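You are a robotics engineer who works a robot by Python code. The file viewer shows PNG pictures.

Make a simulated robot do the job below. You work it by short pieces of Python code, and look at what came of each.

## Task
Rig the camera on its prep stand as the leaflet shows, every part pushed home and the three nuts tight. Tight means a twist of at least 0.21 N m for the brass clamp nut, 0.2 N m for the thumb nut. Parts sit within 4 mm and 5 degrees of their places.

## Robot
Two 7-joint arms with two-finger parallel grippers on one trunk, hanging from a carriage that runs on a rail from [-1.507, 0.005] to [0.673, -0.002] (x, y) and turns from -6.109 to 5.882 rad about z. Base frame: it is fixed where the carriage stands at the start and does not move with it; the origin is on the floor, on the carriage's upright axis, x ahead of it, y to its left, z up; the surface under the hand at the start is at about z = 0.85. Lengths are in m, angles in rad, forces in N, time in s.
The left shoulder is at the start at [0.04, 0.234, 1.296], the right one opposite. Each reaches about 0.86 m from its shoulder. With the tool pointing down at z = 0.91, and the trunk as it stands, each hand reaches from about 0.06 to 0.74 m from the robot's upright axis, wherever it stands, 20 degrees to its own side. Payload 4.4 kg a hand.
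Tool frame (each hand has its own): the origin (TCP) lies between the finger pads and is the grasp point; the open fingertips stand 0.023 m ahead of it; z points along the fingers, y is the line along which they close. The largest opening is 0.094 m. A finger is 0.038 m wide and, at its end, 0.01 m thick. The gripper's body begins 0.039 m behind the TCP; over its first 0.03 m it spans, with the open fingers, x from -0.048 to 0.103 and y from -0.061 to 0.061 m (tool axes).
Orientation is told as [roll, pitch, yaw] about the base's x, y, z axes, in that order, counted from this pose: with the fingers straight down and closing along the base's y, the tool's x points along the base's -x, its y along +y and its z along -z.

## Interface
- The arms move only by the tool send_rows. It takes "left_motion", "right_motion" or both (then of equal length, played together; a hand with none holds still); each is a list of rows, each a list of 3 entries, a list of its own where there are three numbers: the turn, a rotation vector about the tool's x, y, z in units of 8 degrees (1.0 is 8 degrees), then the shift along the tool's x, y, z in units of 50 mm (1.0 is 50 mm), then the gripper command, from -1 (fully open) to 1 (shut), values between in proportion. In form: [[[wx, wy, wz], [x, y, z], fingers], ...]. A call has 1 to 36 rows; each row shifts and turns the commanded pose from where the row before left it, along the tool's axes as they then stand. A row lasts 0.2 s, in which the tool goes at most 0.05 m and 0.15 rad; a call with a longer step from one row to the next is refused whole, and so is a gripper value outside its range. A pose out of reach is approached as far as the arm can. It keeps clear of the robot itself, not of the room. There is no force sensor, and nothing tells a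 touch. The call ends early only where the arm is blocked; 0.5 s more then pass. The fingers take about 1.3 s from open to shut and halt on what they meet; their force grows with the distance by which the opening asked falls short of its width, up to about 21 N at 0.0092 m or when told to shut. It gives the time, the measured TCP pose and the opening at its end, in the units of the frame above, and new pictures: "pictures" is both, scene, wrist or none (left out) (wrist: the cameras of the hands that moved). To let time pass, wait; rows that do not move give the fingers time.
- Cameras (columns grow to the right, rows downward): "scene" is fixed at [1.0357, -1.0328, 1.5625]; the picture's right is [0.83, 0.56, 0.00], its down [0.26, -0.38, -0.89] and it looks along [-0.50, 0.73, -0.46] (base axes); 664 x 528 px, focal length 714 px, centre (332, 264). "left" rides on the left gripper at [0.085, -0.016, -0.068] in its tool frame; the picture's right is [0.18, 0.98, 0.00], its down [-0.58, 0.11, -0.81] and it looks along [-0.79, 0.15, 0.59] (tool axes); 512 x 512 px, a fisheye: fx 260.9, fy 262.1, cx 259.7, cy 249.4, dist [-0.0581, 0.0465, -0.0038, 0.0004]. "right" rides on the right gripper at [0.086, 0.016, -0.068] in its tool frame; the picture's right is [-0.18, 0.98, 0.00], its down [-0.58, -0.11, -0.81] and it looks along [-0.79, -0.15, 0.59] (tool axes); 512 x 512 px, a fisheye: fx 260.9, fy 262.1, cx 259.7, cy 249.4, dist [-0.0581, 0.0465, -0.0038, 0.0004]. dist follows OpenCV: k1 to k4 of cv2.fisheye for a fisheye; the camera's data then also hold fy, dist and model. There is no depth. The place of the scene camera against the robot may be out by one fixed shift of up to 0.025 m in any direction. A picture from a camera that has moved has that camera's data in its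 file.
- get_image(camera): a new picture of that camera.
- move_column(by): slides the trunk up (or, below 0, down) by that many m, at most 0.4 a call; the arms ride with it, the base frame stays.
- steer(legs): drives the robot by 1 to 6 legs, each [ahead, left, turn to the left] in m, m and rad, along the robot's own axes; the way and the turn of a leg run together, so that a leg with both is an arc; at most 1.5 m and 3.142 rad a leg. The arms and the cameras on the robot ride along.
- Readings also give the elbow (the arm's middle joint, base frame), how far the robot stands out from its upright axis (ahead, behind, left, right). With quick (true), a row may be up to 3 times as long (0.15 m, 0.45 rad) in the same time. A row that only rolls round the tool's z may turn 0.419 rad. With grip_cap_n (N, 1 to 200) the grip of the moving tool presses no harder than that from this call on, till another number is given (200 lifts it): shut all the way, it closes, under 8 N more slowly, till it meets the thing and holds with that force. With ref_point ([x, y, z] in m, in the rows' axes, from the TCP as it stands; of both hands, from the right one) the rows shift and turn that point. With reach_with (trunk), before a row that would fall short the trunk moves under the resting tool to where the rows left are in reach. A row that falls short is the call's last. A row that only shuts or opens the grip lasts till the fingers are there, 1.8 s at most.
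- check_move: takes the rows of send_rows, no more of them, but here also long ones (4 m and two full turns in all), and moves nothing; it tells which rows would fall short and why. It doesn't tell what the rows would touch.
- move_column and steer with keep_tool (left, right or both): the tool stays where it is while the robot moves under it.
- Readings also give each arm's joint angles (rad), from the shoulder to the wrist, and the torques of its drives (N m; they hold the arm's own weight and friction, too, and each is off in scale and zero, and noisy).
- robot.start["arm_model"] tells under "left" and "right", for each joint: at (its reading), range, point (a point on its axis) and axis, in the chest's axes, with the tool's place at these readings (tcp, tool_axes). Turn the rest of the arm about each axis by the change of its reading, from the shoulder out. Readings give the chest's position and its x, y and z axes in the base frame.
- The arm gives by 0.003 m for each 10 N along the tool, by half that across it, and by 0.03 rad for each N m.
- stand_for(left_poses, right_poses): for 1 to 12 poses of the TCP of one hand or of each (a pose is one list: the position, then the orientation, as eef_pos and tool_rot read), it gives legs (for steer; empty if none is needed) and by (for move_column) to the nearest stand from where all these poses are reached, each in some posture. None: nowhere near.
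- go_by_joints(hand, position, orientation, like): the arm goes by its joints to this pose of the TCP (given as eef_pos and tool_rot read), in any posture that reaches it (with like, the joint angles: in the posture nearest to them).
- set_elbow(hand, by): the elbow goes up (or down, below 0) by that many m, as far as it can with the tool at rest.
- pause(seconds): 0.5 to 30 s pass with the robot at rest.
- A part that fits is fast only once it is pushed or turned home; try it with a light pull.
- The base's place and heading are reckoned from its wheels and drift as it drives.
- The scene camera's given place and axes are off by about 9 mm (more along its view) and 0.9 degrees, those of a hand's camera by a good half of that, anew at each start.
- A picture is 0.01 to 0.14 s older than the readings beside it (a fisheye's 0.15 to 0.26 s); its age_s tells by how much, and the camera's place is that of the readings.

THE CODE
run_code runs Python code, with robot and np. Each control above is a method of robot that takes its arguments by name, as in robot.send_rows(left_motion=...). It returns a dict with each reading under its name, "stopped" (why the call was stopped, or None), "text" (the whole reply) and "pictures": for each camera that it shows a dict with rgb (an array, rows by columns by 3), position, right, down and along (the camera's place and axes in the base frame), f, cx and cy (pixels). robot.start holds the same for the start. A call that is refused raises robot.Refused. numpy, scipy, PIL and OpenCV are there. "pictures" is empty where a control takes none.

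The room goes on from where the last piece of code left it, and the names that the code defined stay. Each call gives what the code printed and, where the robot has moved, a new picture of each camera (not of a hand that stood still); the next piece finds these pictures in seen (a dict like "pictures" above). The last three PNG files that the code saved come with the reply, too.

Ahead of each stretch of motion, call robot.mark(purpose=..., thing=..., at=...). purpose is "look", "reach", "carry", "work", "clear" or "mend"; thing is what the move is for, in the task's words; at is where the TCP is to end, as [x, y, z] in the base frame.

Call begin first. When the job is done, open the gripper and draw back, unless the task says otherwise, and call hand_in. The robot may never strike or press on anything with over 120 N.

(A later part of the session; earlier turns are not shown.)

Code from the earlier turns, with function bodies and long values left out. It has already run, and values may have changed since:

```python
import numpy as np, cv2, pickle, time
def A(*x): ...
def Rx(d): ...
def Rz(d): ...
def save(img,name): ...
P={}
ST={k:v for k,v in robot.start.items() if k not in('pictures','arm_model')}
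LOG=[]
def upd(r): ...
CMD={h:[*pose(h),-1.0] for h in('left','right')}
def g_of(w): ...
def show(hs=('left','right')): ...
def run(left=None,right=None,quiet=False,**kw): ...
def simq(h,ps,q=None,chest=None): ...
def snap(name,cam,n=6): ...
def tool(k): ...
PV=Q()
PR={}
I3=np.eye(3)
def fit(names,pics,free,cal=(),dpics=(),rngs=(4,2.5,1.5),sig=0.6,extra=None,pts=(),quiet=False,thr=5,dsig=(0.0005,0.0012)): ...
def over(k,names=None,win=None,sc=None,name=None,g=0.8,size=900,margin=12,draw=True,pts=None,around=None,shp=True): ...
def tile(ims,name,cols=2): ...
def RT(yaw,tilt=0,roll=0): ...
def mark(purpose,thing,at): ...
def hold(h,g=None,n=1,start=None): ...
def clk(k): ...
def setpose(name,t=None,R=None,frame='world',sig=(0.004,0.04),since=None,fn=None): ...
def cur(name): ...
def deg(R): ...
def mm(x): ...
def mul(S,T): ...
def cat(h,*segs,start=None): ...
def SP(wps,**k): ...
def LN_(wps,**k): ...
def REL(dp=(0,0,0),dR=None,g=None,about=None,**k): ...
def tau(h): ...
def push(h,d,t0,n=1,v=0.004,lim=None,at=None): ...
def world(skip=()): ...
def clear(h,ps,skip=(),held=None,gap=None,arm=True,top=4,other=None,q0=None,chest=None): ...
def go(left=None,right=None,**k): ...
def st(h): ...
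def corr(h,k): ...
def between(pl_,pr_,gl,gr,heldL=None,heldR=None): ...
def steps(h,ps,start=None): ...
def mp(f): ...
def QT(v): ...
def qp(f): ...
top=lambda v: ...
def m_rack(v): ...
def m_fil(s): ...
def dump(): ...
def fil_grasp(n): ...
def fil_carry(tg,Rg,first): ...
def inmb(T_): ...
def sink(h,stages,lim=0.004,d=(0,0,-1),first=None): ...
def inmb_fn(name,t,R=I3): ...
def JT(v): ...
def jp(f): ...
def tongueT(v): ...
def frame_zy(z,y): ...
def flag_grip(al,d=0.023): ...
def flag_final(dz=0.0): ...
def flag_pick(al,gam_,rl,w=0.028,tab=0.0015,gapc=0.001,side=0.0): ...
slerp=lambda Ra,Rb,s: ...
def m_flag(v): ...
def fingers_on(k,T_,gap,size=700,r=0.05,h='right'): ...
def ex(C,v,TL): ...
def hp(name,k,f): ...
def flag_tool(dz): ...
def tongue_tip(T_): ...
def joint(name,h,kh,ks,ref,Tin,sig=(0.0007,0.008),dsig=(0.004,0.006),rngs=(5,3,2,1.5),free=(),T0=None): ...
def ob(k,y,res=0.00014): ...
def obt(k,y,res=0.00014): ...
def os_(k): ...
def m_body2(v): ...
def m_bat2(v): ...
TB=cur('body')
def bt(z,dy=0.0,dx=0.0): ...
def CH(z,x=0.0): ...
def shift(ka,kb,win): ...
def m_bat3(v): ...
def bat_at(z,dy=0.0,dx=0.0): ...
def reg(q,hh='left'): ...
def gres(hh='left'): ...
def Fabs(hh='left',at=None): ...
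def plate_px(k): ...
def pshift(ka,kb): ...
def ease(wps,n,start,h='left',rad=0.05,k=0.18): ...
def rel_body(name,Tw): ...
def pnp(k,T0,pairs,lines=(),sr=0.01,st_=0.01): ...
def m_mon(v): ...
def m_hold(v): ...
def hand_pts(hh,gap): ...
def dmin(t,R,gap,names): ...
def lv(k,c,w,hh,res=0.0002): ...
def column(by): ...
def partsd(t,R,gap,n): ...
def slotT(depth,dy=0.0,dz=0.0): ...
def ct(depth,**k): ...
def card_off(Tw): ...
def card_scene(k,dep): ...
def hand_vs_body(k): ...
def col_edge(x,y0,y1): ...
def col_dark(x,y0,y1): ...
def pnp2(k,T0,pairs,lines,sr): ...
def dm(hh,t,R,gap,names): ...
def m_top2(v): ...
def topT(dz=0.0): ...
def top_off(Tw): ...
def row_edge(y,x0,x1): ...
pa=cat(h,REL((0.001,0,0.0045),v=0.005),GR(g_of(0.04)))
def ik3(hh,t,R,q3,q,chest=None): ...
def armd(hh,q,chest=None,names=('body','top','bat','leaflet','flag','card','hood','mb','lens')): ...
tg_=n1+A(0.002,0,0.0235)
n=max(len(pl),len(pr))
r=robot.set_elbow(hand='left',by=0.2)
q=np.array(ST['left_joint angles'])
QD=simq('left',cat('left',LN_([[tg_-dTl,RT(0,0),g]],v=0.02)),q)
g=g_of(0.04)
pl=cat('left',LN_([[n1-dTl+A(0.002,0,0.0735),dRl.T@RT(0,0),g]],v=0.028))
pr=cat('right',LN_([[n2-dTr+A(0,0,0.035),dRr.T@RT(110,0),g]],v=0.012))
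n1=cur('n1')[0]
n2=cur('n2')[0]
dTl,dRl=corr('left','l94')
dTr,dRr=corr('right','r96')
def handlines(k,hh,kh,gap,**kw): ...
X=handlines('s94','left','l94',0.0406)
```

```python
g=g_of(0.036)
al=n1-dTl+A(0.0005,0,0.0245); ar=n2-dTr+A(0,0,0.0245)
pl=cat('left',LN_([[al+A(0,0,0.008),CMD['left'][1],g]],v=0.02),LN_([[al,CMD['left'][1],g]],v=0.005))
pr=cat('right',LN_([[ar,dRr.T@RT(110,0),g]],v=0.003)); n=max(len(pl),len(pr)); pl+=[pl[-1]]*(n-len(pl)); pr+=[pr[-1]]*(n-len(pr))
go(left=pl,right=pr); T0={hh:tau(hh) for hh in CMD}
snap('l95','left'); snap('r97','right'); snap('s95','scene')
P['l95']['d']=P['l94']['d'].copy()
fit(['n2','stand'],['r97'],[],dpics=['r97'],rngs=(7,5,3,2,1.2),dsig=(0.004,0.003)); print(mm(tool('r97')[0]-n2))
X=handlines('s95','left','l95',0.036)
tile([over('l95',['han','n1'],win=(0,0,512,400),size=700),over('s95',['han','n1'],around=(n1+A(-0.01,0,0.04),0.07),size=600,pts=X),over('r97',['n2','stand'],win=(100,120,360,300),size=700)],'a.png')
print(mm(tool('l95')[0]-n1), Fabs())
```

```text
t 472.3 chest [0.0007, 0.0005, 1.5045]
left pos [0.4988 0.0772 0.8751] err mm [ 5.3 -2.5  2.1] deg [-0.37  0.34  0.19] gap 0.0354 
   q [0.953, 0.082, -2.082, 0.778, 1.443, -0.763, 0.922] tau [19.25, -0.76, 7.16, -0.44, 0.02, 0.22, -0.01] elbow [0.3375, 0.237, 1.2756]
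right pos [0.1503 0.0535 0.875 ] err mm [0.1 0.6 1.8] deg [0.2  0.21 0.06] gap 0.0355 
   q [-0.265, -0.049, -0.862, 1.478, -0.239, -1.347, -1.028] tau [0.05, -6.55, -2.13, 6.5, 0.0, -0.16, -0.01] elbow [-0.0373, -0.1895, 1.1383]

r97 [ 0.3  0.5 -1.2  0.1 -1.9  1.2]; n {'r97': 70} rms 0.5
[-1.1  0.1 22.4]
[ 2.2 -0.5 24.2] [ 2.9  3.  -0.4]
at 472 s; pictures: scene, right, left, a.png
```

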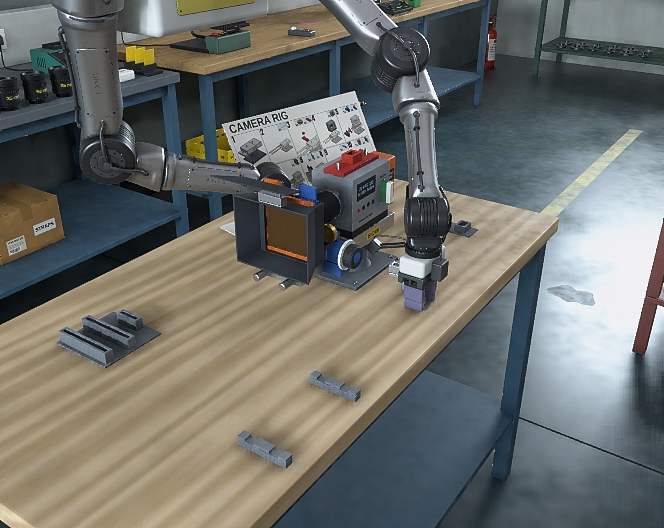

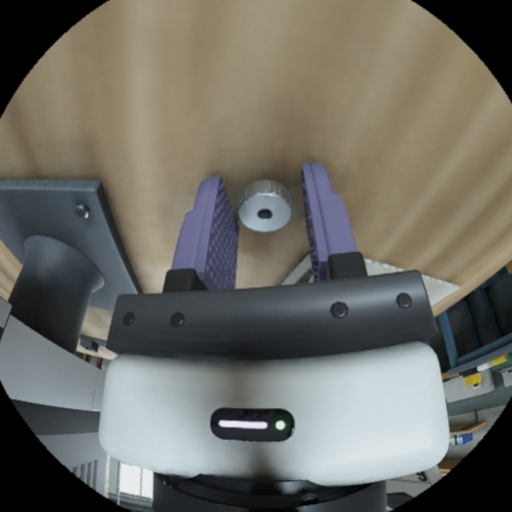

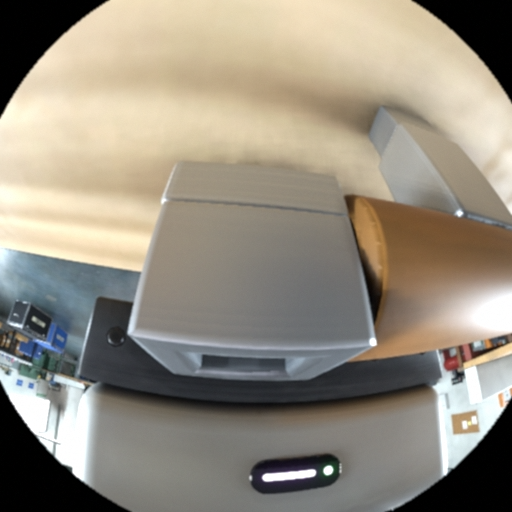

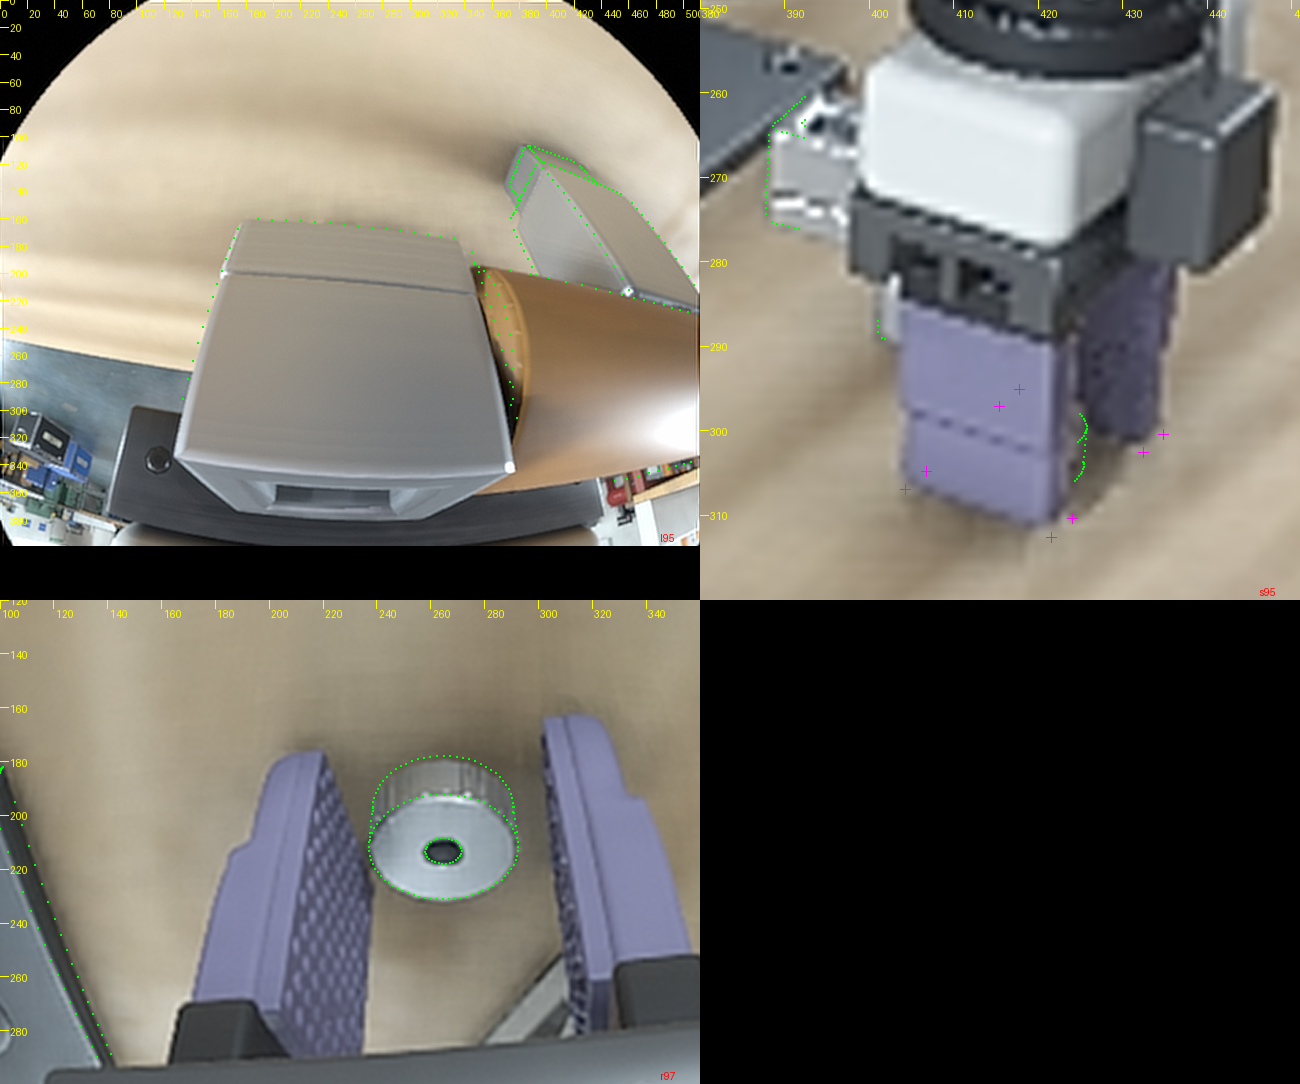

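```python
fit(['han'],['l95'],[],dpics=['l95'],rngs=(9,6,4,2),dsig=(0.004,0.002)); print(mm(tool('l95')[0]-n1))
ol=tool('l95')[0]-n1
run(left=cat('left',REL((-(ol[0]-0.0005)*0.7,0,-0.0017),v=0.004)),right=cat('right',REL((0,0,-0.001),v=0.004)),quiet=True)
for hh in CMD: t0=T0[hh]; st(hh)
go(left=hold('left',1.0),right=hold('right',1.0),quiet=True) if False else run(left=hold('left',1.0),right=hold('right',1.0),quiet=True)
for hh in CMD: t0=T0[hh]; st(hh)
snap('r98','right')
save(over('r98',['n2','stand'],win=(140,120,360,300),size=700),'a.png')
```

```text
l95 [ 0.8  1.   1.1  1.  -0.4 -0.9]; n {'l95': 35} rms 0.61
[ 1.5 -0.2 25.2]
z [496.7  77.5 874. ] err [ 3.9 -2.2  2.7] [-0.37  0.34  0.19] F [-0.2 -0.6 -0.5] q7 0.916 tau7 -0.06 gap 0.0354 t 472.9
z [151.3  53.4 874.1] err [1.1 0.5 1.9] [0.2  0.21 0.06] F [-0.3 -0.4  0.9] q7 -1.028 tau7 0.02 gap 0.0355 t 472.9
z [496.6  77.5 873.9] err [ 3.8 -2.2  2.6] [-0.37  0.34  0.19] F [-0.5 -0.6 -0.6] q7 0.916 tau7 -0.02 gap 0.0244 t 473.9
z [151.2  53.9 874.1] err [1.  1.  1.9] [0.2  0.21 0.06] F [-0.4 -0.4  1.3] q7 -1.028 tau7 0.04 gap 0.0239 t 473.9
at 474 s; pictures: scene, right, left, a.png
```

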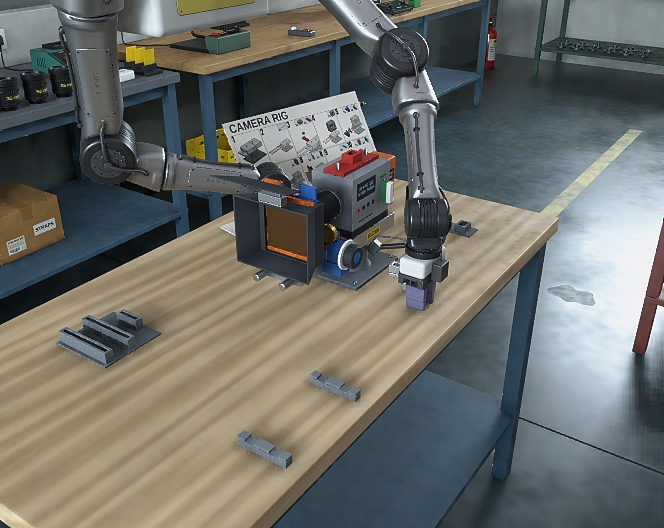

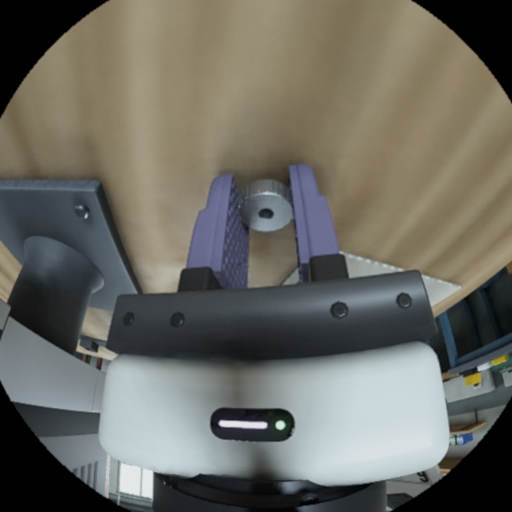

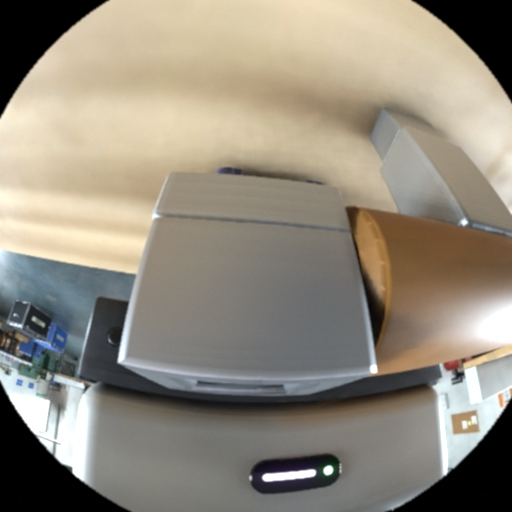

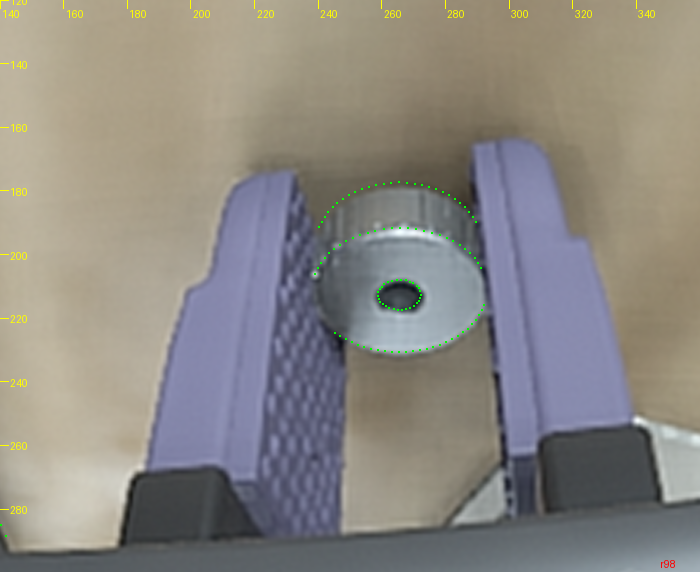

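```python
studR=mul(TB,(A(0,PV.c_s2,PV.c_h+PV.c_sh),I3))[0]; studF=mul(TB,(A(0,PV.c_s1,PV.c_h+PV.c_sh),I3))[0]
mark('carry','thumb nuts',studR+A(0,0,0.03))
def ramp(hh,dzs): 
    t,R,g=CMD[hh]; return [(t+A(0,0,z),R,g) for z in np.cumsum(dzs)]
dz=[0.004,0.008,0.012,0.015,0.015,0.015,0.015,0.012,0.008]
go(left=ramp('left',dz),right=ramp('right',dz)); snap('l96','left'); snap('r99','right'); snap('s96','scene')
Tn0=(A(0,0,0.0225),Rx(180))
for hh,nm,k in(('left','n1','l96'),('right','n2','r99')):
    f=setpose(nm,*Tn0,frame=hh,sig=(0.002,0.02),since=clk(k)-0.2); fit([nm],[k],[f],rngs=(8,5,3,2,1.2)); Ti=cur(nm); print(nm,mm(Ti[0]),np.round(np.degrees(Ti[1][:2,2]),1))
tile([over('l96',['n1'],size=600,margin=40),over('r99',['n2'],size=600,margin=40)],'a.png')
```

```text
t 476.2 chest [0.0007, 0.0003, 1.5051]
left pos [0.4975 0.078  0.9771] err mm [ 4.7 -1.7  1.8] deg [-0.37  0.34  0.19] gap 0.0238 
   q [1.197, 0.236, -2.126, 1.246, 1.365, -0.864, 1.197] tau [20.85, 1.21, 9.45, -0.02, -0.14, 0.17, -0.03] elbow [0.3815, 0.295, 1.3572]
right pos [0.1501 0.0521 0.9781] err mm [-0.1 -0.8  1.9] deg [0.2  0.21 0.06] gap 0.0239 
   q [-0.33, -0.04, -0.892, 1.833, -0.283, -1.651, -1.086] tau [-0.45, -6.59, -2.56, 6.37, 0.11, 0.01, 0.02] elbow [-0.062, -0.1939, 1.1428]
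n11_x=-1.3(0.7) n11_y=1.3(0.3) n11_z=0.4(0.7) n11_rx=-0.4(16.6) n11_ry=15.0(14.8) n11_rz=0.0(20.0)
n {'l96': 28} rms 0.46
n1 [-1.3  1.3 22.9] [-0.9 -0. ]
n21_x=-1.3(0.7) n21_y=-0.9(0.2) n21_z=1.5(0.7) n21_rx=-6.7(15.3) n21_ry=-6.2(14.1) n21_rz=-0.0(20.0)
n {'r99': 37} rms 0.52
n2 [-1.3 -0.9 24. ] [ 0.4 -0.4]
at 476 s; pictures: scene, right, left, a.png
```

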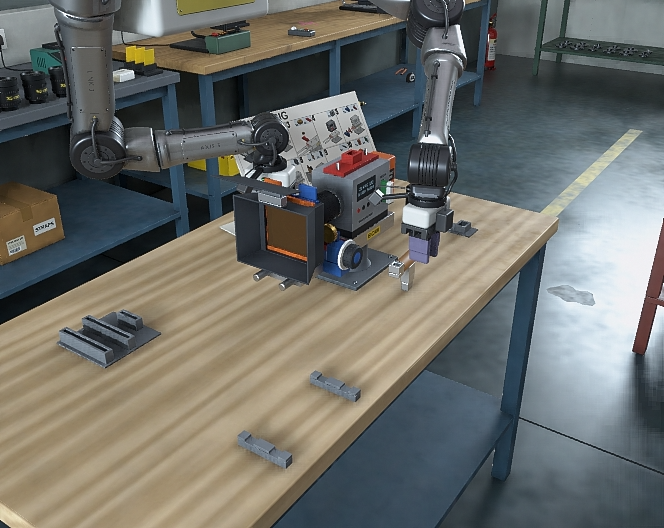

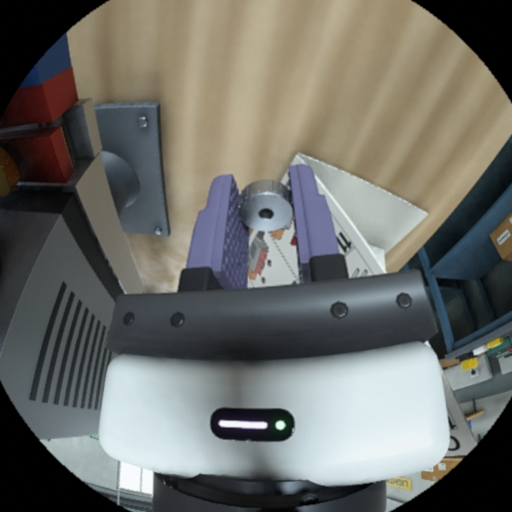

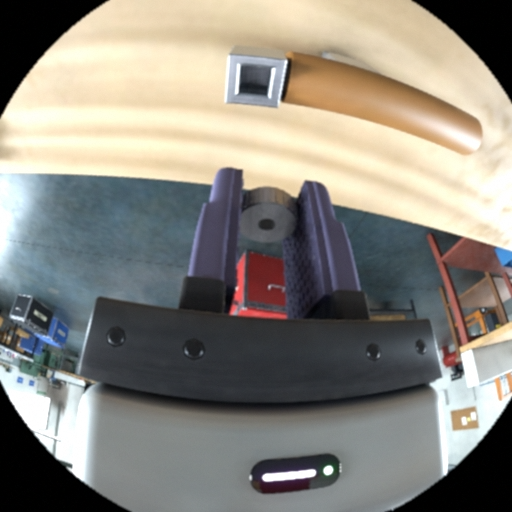

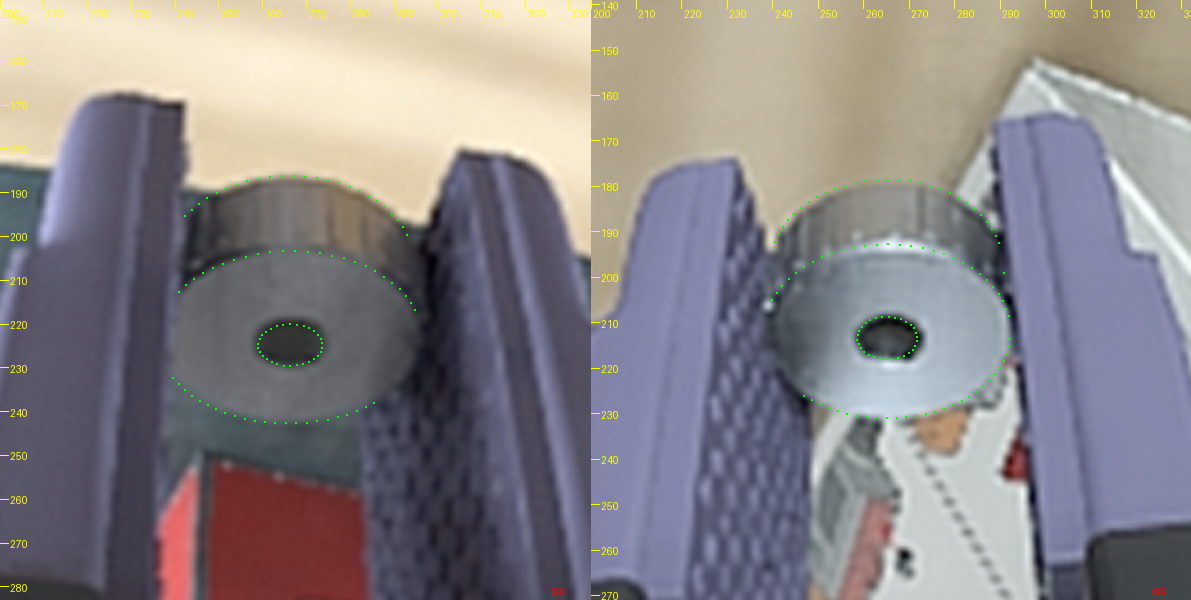

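```python
Wd=world(('n1','n2')); ch=CH(1.605); h='left'
s=[CMD[h][0]+A(0,0,0.1),CMD[h][1],1.0]; q=np.array(ST['left_joint angles'])
dTl=A(0.005,0.0,0.003); hvL=studR+A(0,0,0.023+0.008)-dTl
pc=ease([[A(0.48,0.095,1.14),RT(15,0),1.0],[A(0.38,0.15,1.15),RT(70,0),1.0],[hvL,RT(110,0),1.0]],22,s,rad=0.04)
print(steps(h,pc,s)); QQ=simq(h,pc,q,ch); q=QQ[-1][0]; print(np.round(q,2),QQ[-1][1],armd(h,q,ch))
for rep in range(2):
  for ys in(list(range(110,-251,-20)),list(range(-250,111,20))):
    ps=[(hvL-A(0,0,0.018),RT(y,0),1.0) for y in ys]; QQ=simq(h,ps,q,ch); q=QQ[-1][0]
    for y,(qq,e_) in list(zip(ys,QQ))[::6]: print(y,np.round(qq,2),round(e_,3),armd(h,qq,ch))
rp=[CMD['right'][0]+A(0,0,0.1),CMD['right'][1],1.0]
between([(hvL-A(0,0,0.018),RT(y,0),1.0) for y in range(0,360,30)],[rp]*12,0.03,0.03)
```

```text
[0.126 0.015]
[ 0.22  0.69 -0.96  2.1   0.56 -1.61  2.97] 1.7155187405449385e-05 ((135, 'leaflet'), array([ 123.7,  452.4, 1310.5]))
110 [ 0.2   0.68 -0.97  2.05  0.54 -1.57  2.96] 0.0 ((123, 'top'), array([ 120.6,  449.3, 1307.4]))
-10 [ 0.62  0.79 -1.5   2.05  0.68 -1.36  1.16] 0.0 ((123, 'top'), array([ 208.2,  477.3, 1372.5]))
-130 [ 1.03  0.73 -2.01  2.05  0.76 -1.13 -0.66] 0.0 ((123, 'top'), array([ 288.5,  462.8, 1439.1]))
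-250 [ 1.4   0.47 -2.54  2.05  0.75 -0.81 -2.36] 0.0 ((123, 'top'), array([ 373.7,  386.3, 1520.7]))
-250 [ 1.4   0.47 -2.54  2.05  0.75 -0.81 -2.36] 0.0 ((123, 'top'), array([ 373.7,  386.3, 1520.7]))
-130 [ 1.    0.74 -1.98  2.05  0.76 -1.15 -0.68] 0.0 ((123, 'top'), array([ 283.8,  464.8, 1435.1]))
-10 [ 0.6   0.79 -1.48  2.05  0.68 -1.37  1.15] 0.0 ((123, 'top'), array([ 204.9,  477. , 1369.9]))
110 [ 0.17  0.66 -0.93  2.05  0.52 -1.59  2.93] 0.0 ((123, 'leaflet'), array([ 112.2,  444.2, 1301.6]))
110 [ 0.17  0.66 -0.93  2.05  0.52 -1.59  2.93] 0.0 ((123, 'leaflet'), array([ 112.2,  444.2, 1301.6]))
-10 [ 0.58  0.79 -1.46  2.05  0.68 -1.38  1.14] 0.0 ((123, 'top'), array([ 201.9,  476.8, 1367.5]))
-130 [ 0.99  0.74 -1.97  2.05  0.76 -1.15 -0.69] 0.0 ((123, 'top'), array([ 281.5,  465.8, 1433.1]))
-250 [ 1.4   0.47 -2.54  2.05  0.75 -0.81 -2.36] 0.0 ((123, 'top'), array([ 373.7,  386.3, 1520.7]))
-250 [ 1.4   0.47 -2.54  2.05  0.75 -0.81 -2.36] 0.0 ((123, 'top'), array([ 373.7,  386.3, 1520.7]))
-130 [ 1.    0.74 -1.98  2.05  0.76 -1.15 -0.68] 0.0 ((123, 'top'), array([ 283.8,  464.8, 1435.1]))
-10 [ 0.6   0.79 -1.48  2.05  0.68 -1.37  1.15] 0.0 ((123, 'top'), array([ 204.9,  477. , 1369.9]))
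110 [ 0.17  0.66 -0.93  2.05  0.52 -1.59  2.93] 0.0 ((123, 'leaflet'), array([ 112.2,  444.2, 1301.6]))
between [48, 27, 51, 82, 86, 81, 90, 90, 88, 82, 86, 81]
at 476 s; pictures: none, as the robot has not moved
```

```python
Tin_n={'left':cur('n1'),'right':cur('n2')}
column(0.1)
pc=ease([[A(0.48,0.095,1.14),RT(15,0),1.0],[A(0.38,0.15,1.15),RT(62,0),1.0],[hvL,RT(92,0),1.0]],22,CMD['left'],rad=0.04)
pr=ease([[A(0.135,0.028,1.09),RT(115,0),1.0]],22,CMD['right'],h='right')
clear('left',[(a+dTl,b,c) for a,b,c in pc],skip=('n1',),held='n1',gap=0.024,top=5)
go(left=pc,right=pr); snap('l97','left'); snap('s97','scene')
fit(['body','top','bat','n1'],['l97'],[],dpics=['l97'],rngs=(9,6,4,2,1.2),dsig=(0.004,0.004))
def nut_off(k,hh,stud): return mm(mul(tool(k),Tin_n[hh])[0]-stud), mm(tool(k)[0]+tool(k)[1][:,2]*0.023-stud), deg(tool(k)[1]@RT(np.degrees(np.arctan2(-tool(k)[1][1,0],-tool(k)[1][0,0])),0).T)
print(nut_off('l97','left',studR),mm(corr('left','l97')[0]))
tile([over('l97',['body','top','bat','n1'],win=(60,0,460,330),size=900),over('s97',['body','top','n1'],around=(studR,0.05),size=620)],'a.png')
```

```text
chest 1.5051 [0.0005, 0.0005, 1.6026]
left pos [0.4979 0.0782 1.0758] err mm [ 5.1 -1.5  0.5] deg [-0.37  0.34  0.19] gap 0.0238 
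   q [1.206, 0.234, -2.136, 1.251, 1.372, -0.857, 1.201] tau [21.55, 0.83, 9.38, -0.03, 0.03, 0.1, -0.06] elbow [0.3815, 0.2956, 1.4543]
right pos [0.1498 0.0518 1.0779] err mm [-0.4 -1.1  1.7] deg [0.2  0.21 0.06] gap 0.0239 
   q [-0.337, -0.045, -0.885, 1.841, -0.29, -1.655, -1.096] tau [-1.02, -6.26, -2.81, 6.89, -0.06, -0.13, -0.03] elbow [-0.0654, -0.1949, 1.2424]
left [('body/held', 8.1, 21), ('body/hand', 9.7, 19), ('top/hand', 11.3, 17), ('top/held', 17.8, 18), ('bat/hand', 39.7, 21)] ik 0.0 [ 0.68  0.8  -1.52  2.1   0.73 -1.39  2.97]
t 482.9 chest [0.0006, -0.0003, 1.6057]
left pos [0.3055 0.1755 1.1384] err mm [ 5.5 -1.8  2.2] deg [-0.23  0.05  0.13] gap 0.0238 
   q [0.742, 0.801, -1.604, 2.089, 0.745, -1.34, 3.007] tau [12.08, 5.6, 8.23, 4.56, -0.14, 0.11, 0.04] elbow [0.2343, 0.4804, 1.3972]
right pos [0.1349 0.0268 1.0915] err mm [-0.1 -1.2  1.5] deg [-0.02  0.18 -0.18] gap 0.0239 
   q [-0.363, 0.035, -0.906, 1.941, -0.264, -1.681, -1.159] tau [-1.26, -4.88, -2.13, 6.59, 0.05, -0.11, 0.0] elbow [-0.0759, -0.2243, 1.2472]

l97 [ 1.  -0.4  0.7  0.8 -2.4 -3.9]; n {'l97': 98} rms 0.52
(array([ 0.3, -1.3,  8.2]), array([ 1.6, -2.6,  8.1]), array([-0.15,  0.05, -0.  ])) [ 6.6 -2.5  3.1]
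at 483 s; pictures: scene, right, left, a.png
```

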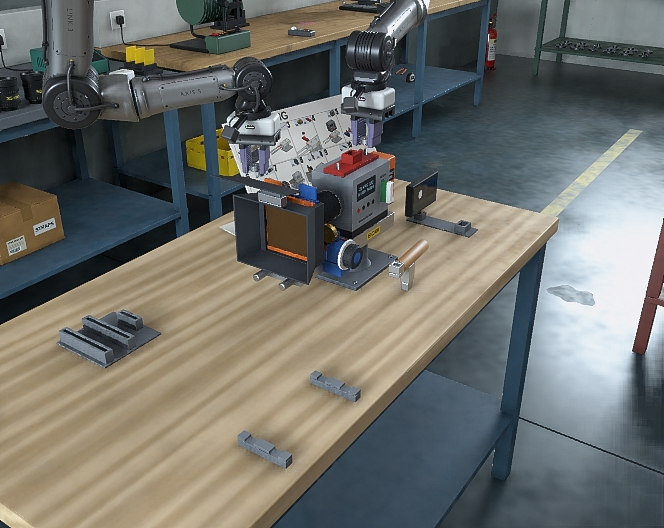

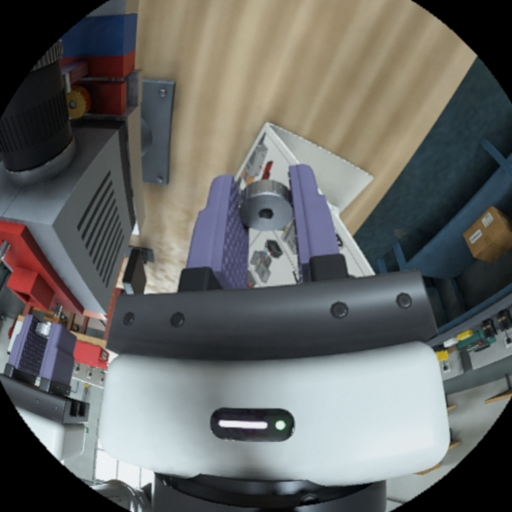

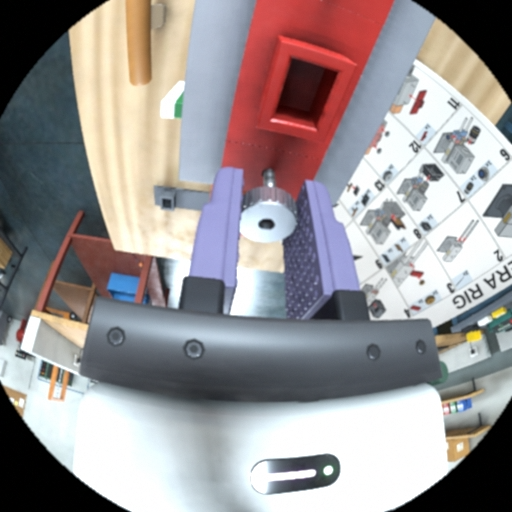

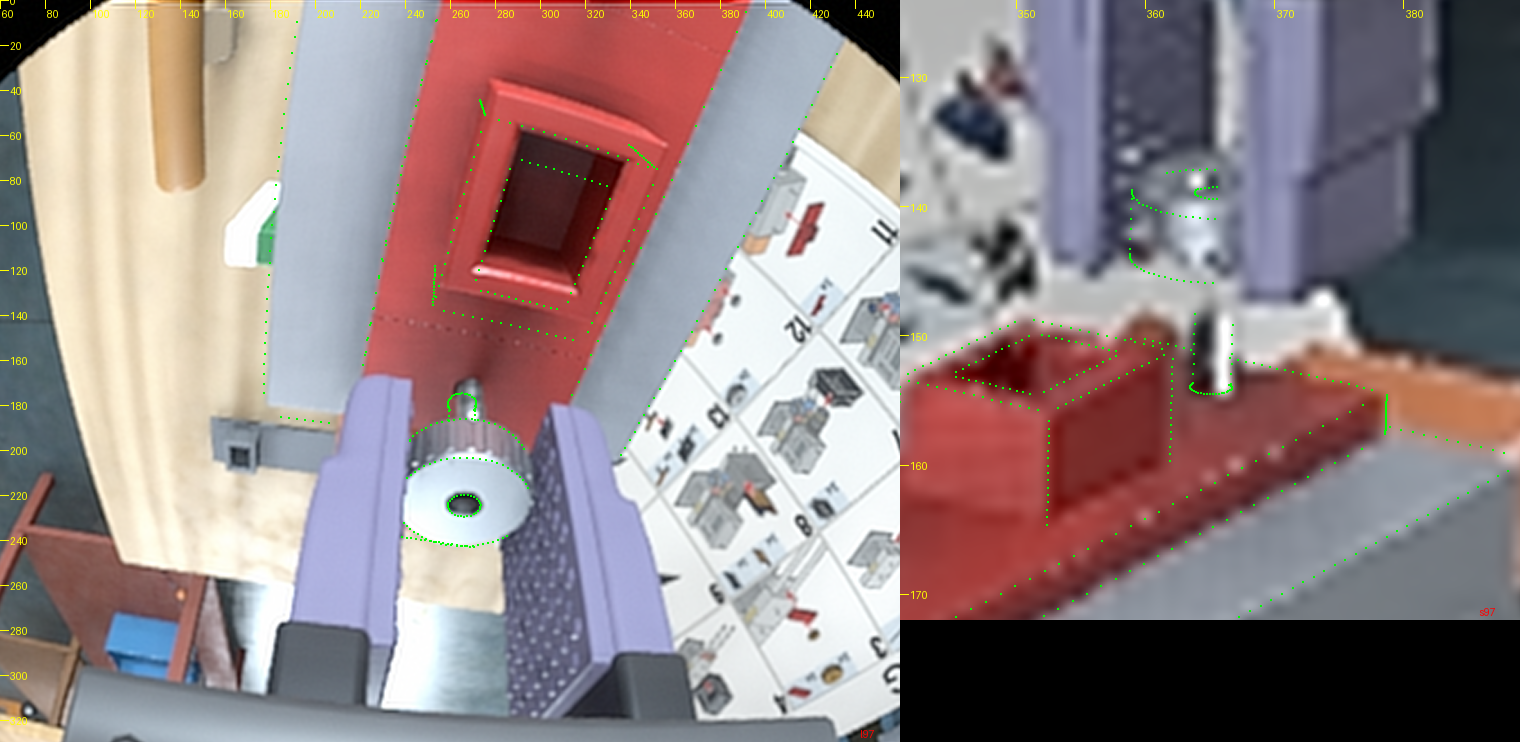

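```python
P['l97']['d']=P['l97']['d']+A(0,0.005,0,0,0,0)
fit(['body','top','bat','n1'],['l97'],[],dpics=['l97'],rngs=(5,3,2,1.2),dsig=(0.005,0.004))
print(nut_off('l97','left',studR),mm(corr('left','l97')[0]))
print([l for l in LOG[-1]['text'].split('\n') if 'allow' in l])
tile([over('l97',['body','top','bat','n1'],win=(160,0,420,260),size=800),over('s97',['body','top','n1'],around=(studR,0.04),size=700)],'a.png')
```

```text
l97 [ 1.  -0.5  0.8  0.4 -2.5 -4.3]; n {'l97': 97} rms 0.51
(array([ 0.3, -1.3,  8.3]), array([ 1.7, -2.6,  8.2]), array([-0.17,  0.05, -0.  ])) [ 6.7 -2.5  3.2]
["left joints allow a turn about the tool's z of: [6.283, -1.396]", "right joints allow a turn about the tool's z of: [0.698, -3.665]"]
at 483 s; pictures: a.png
```

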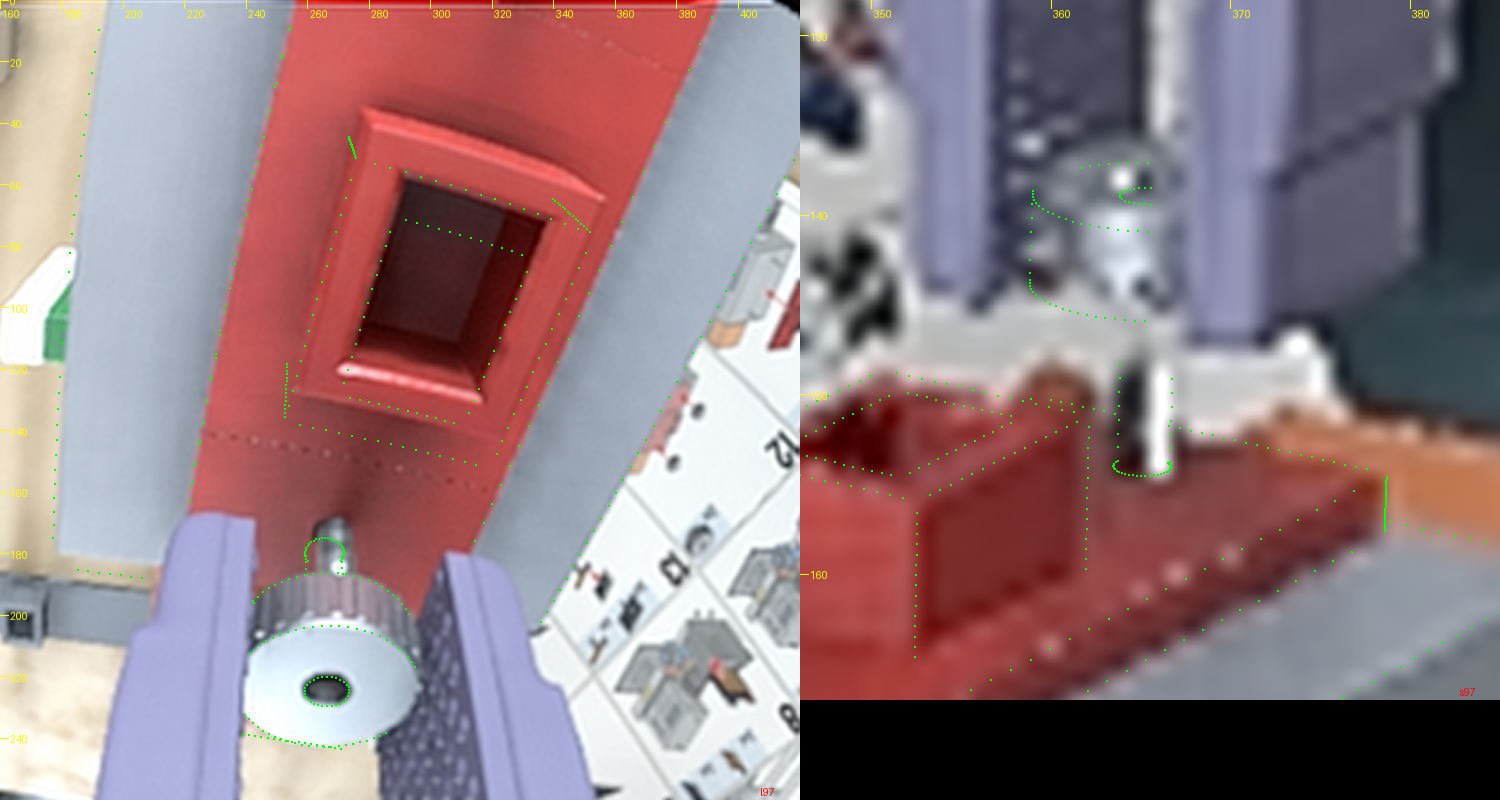

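```python
pts=[('l97',hp('body','l97',lambda v:(v.c_w,v.c_l,v.c_h)),A(179,180),0.15),('l97',hp('top','l97',lambda v:(v.p_sw,v.p_sl,v.p_sh)),A(255.5,127.5),0.3),('l97',hp('top','l97',lambda v:(-v.p_sw,-v.p_sl,v.p_sh)),A(356,65),0.5)]
fit(['body','top','n1'],['l97'],[],dpics=['l97'],rngs=(0.5,0.5),dsig=(0.005,0.004),pts=pts)
fit(['body','top','n1'],['l97'],[],dpics=['l97'],rngs=(2,1.5,1.2),dsig=(0.005,0.004),pts=pts)
print(nut_off('l97','left',studR),mm(corr('left','l97')[0]))
save(over('l97',['body','top','bat','n1'],win=(160,0,420,260),size=800),'a.png')
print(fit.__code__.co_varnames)
```

```text
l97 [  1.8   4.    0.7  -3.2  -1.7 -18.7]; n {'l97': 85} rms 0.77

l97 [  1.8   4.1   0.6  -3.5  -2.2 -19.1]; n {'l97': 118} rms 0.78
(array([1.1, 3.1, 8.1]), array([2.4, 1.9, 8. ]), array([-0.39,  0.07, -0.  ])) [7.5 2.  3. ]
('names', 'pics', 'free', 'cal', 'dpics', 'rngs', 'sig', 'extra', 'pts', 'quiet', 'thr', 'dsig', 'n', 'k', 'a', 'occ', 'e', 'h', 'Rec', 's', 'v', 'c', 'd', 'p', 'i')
at 483 s; pictures: a.png
```

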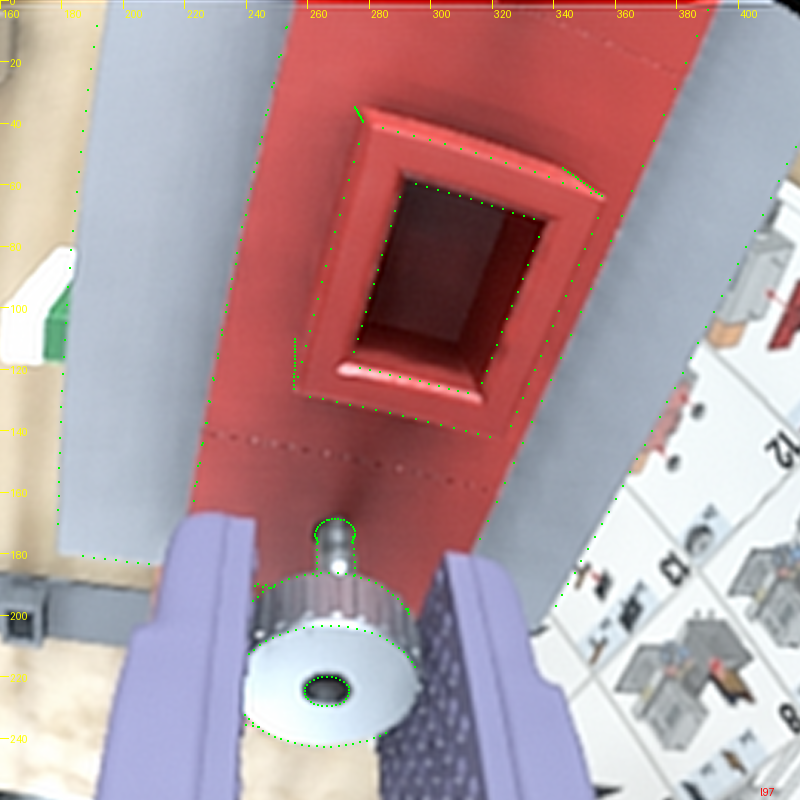

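```python
h='left'
go(left=cat(h,REL((-0.0014,-0.0029,-0.0062),Rz(-6),v=0.008)),quiet=True); t0=tau(h); st(h)
def seedfit(k,hh,dT,names,rngs=(4,2.5,1.5,1.2),dsig=(0.003,0.004),**kw):
    P[k].pop('d',None); P[k]['tool']=(CMD[hh][0]+dT,P[k]['tool'][1]); fit(names,[k],[],dpics=[k],rngs=rngs,dsig=dsig,**kw); return corr(hh,k)[0]
snap('l98','left'); snap('s98','scene'); print(type(P['l98']['tool']))
dTl=seedfit('l98','left',A(0.0072,0.002,0.003),['body','top','n1']); print(nut_off('l98','left',studR),mm(dTl))
tile([over('l98',['body','top','bat','n1'],win=(160,0,420,260),size=800),over('s98',['body','top','n1'],around=(studR,0.04),size=700)],'a.png')
```

```text
z [ 303.4  172.4 1132.5] err [ 4.8 -2.   2.5] [-0.27  0.19  0.12] F [0. 0. 0.] q7 2.89 tau7 0.03 gap 0.0238 t 483.8
<class 'tuple'>

l98 [ 0.2 -4.5  0.7  1.  -3.  -1.9]; n {'l98': 85} rms 0.57
(array([-0.2, -4. ,  2.6]), array([ 1. , -5.4,  2.5]), array([-0.1 ,  0.09, -0.  ])) [ 7.4 -2.5  3.7]
at 484 s; pictures: scene, left, a.png
```

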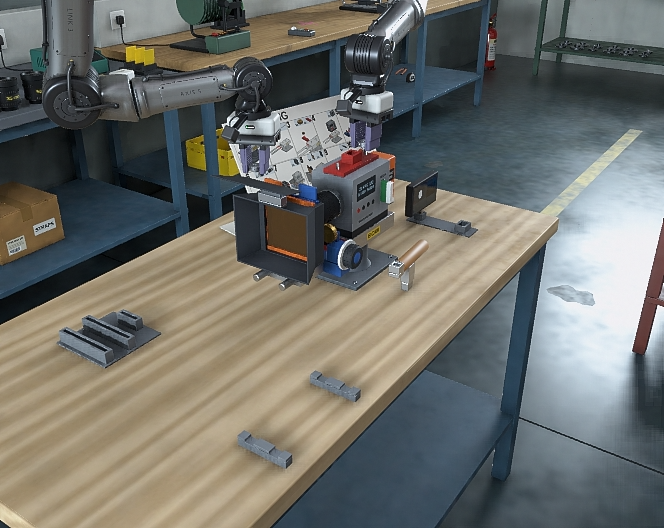

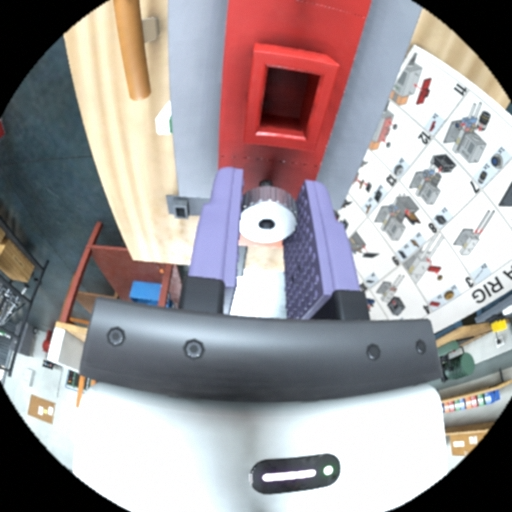

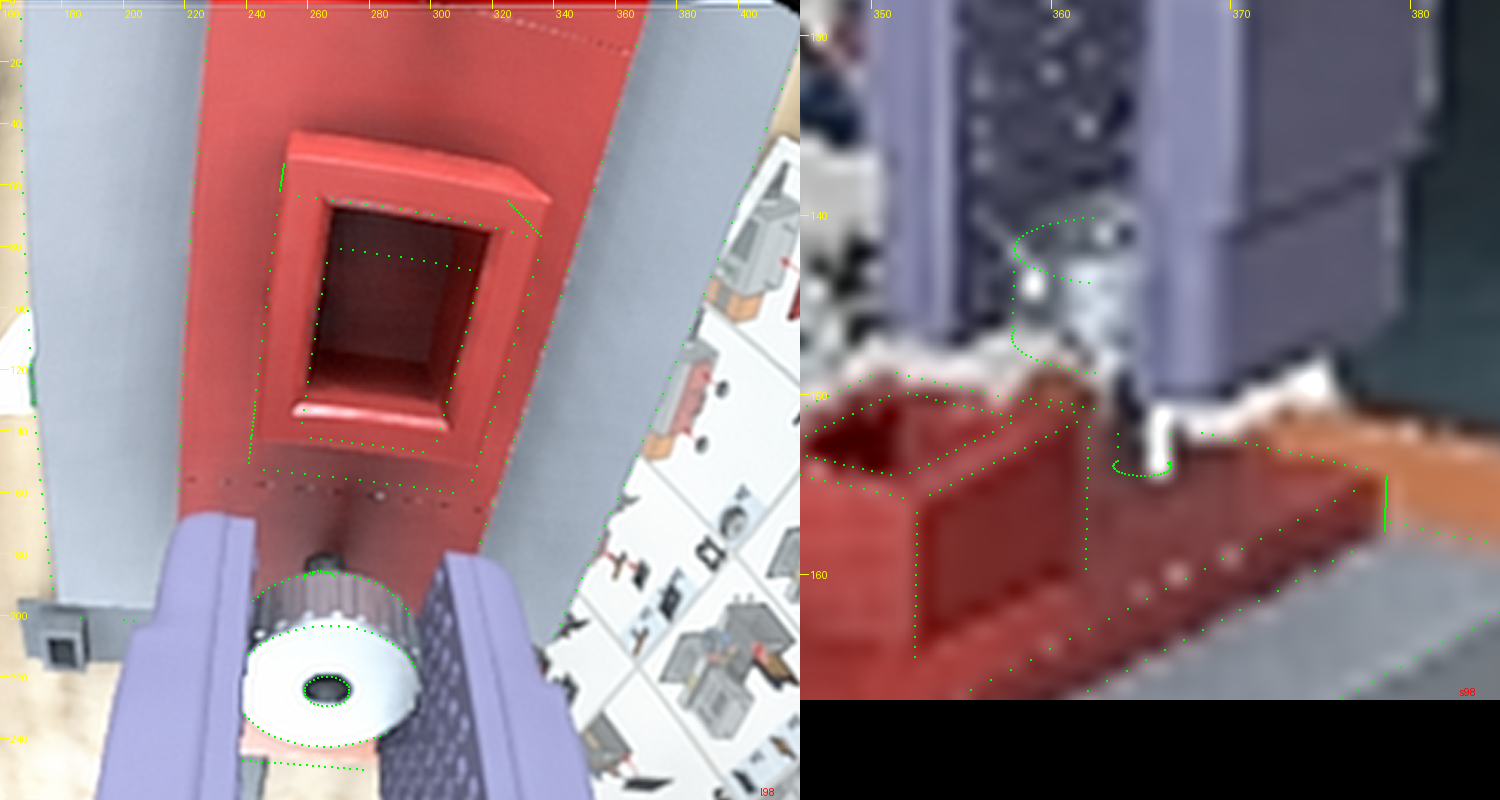

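```python
def setcam(k):
    p=P[k]; t,R=tool(k); ref=REFC[p['cam']]
    p['position']=t+R@ref[0]
    for n,v_ in zip(('right','down','along'),ref[1].T): p[n]=R@v_
def camref(k):
    t,R=tool(k); p=P[k]; return R.T@(p['position']-t),R.T@np.array([p['right'],p['down'],p['along']]).T
REFC={'left':camref('l97'),'right':camref('r97')}; print(mm(REFC['left'][0]),mm(REFC['right'][0]))
def seedfit(k,hh,dT,names,rngs=(4,2.5,1.5,1.2),dsig=(0.003,0.004),**kw):
    P[k]['d']=np.zeros(6); P[k]['tool']=(CMD[hh][0]+dT,P[k]['tool'][1]); setcam(k); fit(names,[k],[],dpics=[k],rngs=rngs,dsig=dsig,**kw); return corr(hh,k)[0]
dTl=seedfit('l98','left',A(0.0072,0.002,0.003),['body','top','n1']); print(nut_off('l98','left',studR),mm(dTl))
tile([over('l98',['body','top','bat','n1'],win=(160,0,420,260),size=800),over('s98',['body','top','n1'],around=(studR,0.04),size=700)],'a.png')
```

```text
[ 81.5 -17.4 -62. ] [ 87.3  13.2 -74. ]

l98 [ 0.2  0.5  0.2 -1.7 -2.3 -2.6]; n {'l98': 112} rms 0.54
(array([-0.3,  0.9,  2.1]), array([ 0.9, -0.5,  2. ]), array([-0.26,  0.13, -0.  ])) [7.4 2.5 3.2]
at 484 s; pictures: a.png
```

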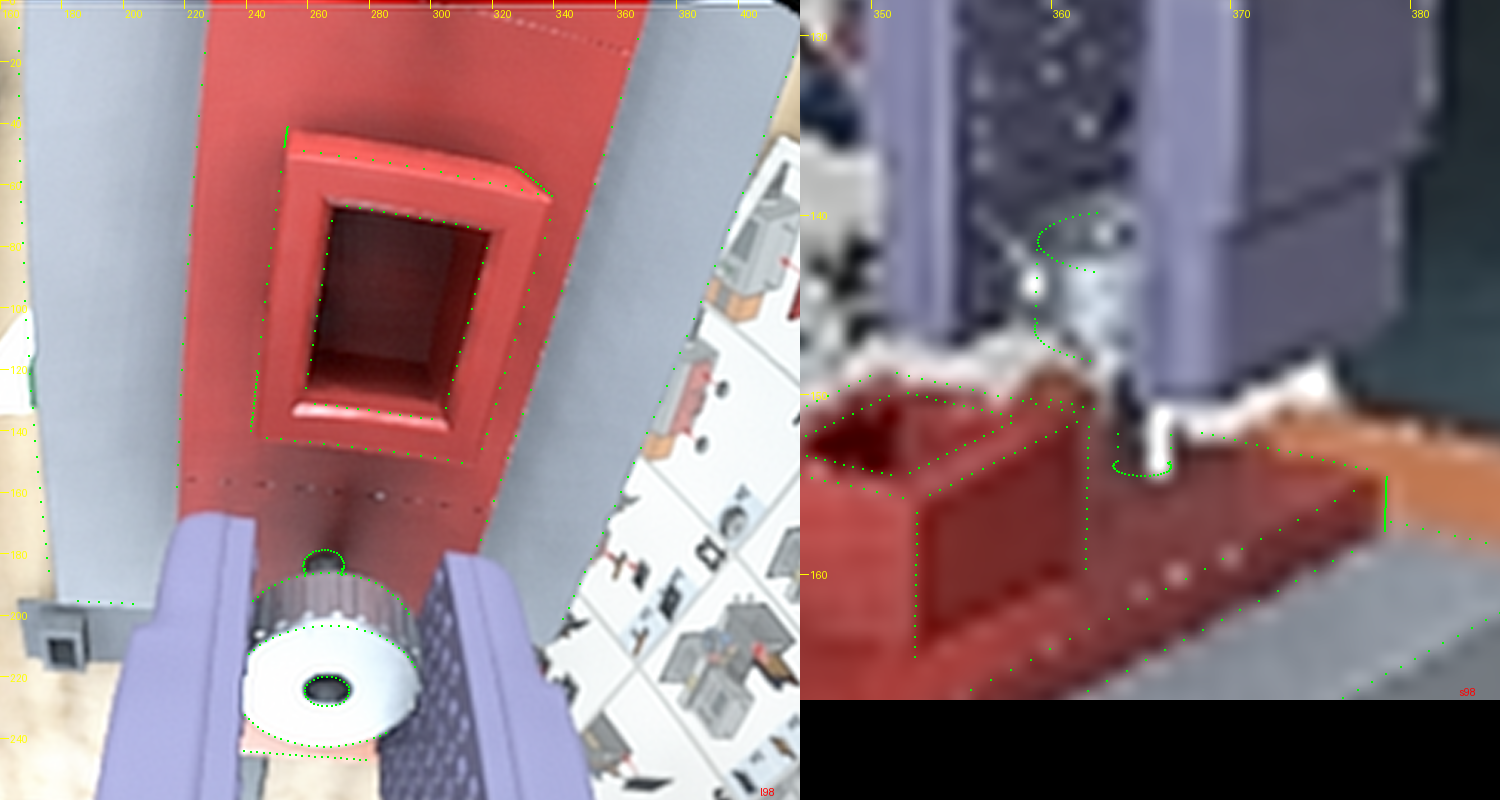

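```python
mark('work','thumb nut',studR+A(0,0,0.01))
run(left=cat(h,REL((0,-0.0005,-0.003),v=0.004)),quiet=True); st(h)
push(h,(0,0,-0.002),t0,n=5,v=0.004,lim=3.5)
snap('l99','left'); snap('s99','scene')
dTl=seedfit('l99','left',dTl+A(0,0,0.001),['body','top']); print(nut_off('l99','left',studR),mm(dTl))
tile([over('l99',['body','top','bat','n1'],win=(160,60,420,280),size=800),over('s99',['body','top','n1'],around=(studR,0.04),size=700)],'a.png')
```

```text
z [ 304.2  172.2 1130.1] err [ 5.6 -1.7  3.1] [-0.39  0.2   0.23] F [ 0.2 -0.1 -0.4] q7 2.869 tau7 0.04 gap 0.0238 t 484.3
pos [ 304.1  172.1 1130. ] err [ 5.5 -1.8  5. ] [-0.17  0.07  0.12] F [-0.1  2.3  9.3] gap 0.0238

l99 [-1.  -0.1  1.2 -0.3 -2.3 -1.2]; n {'l99': 68} rms 0.51
(array([-1.2,  0.4, -0.8]), array([-0. , -1. , -0.8]), array([-0.09, -0.03,  0.  ])) [6.4 2.5 5.4]
at 485 s; pictures: scene, left, a.png
```

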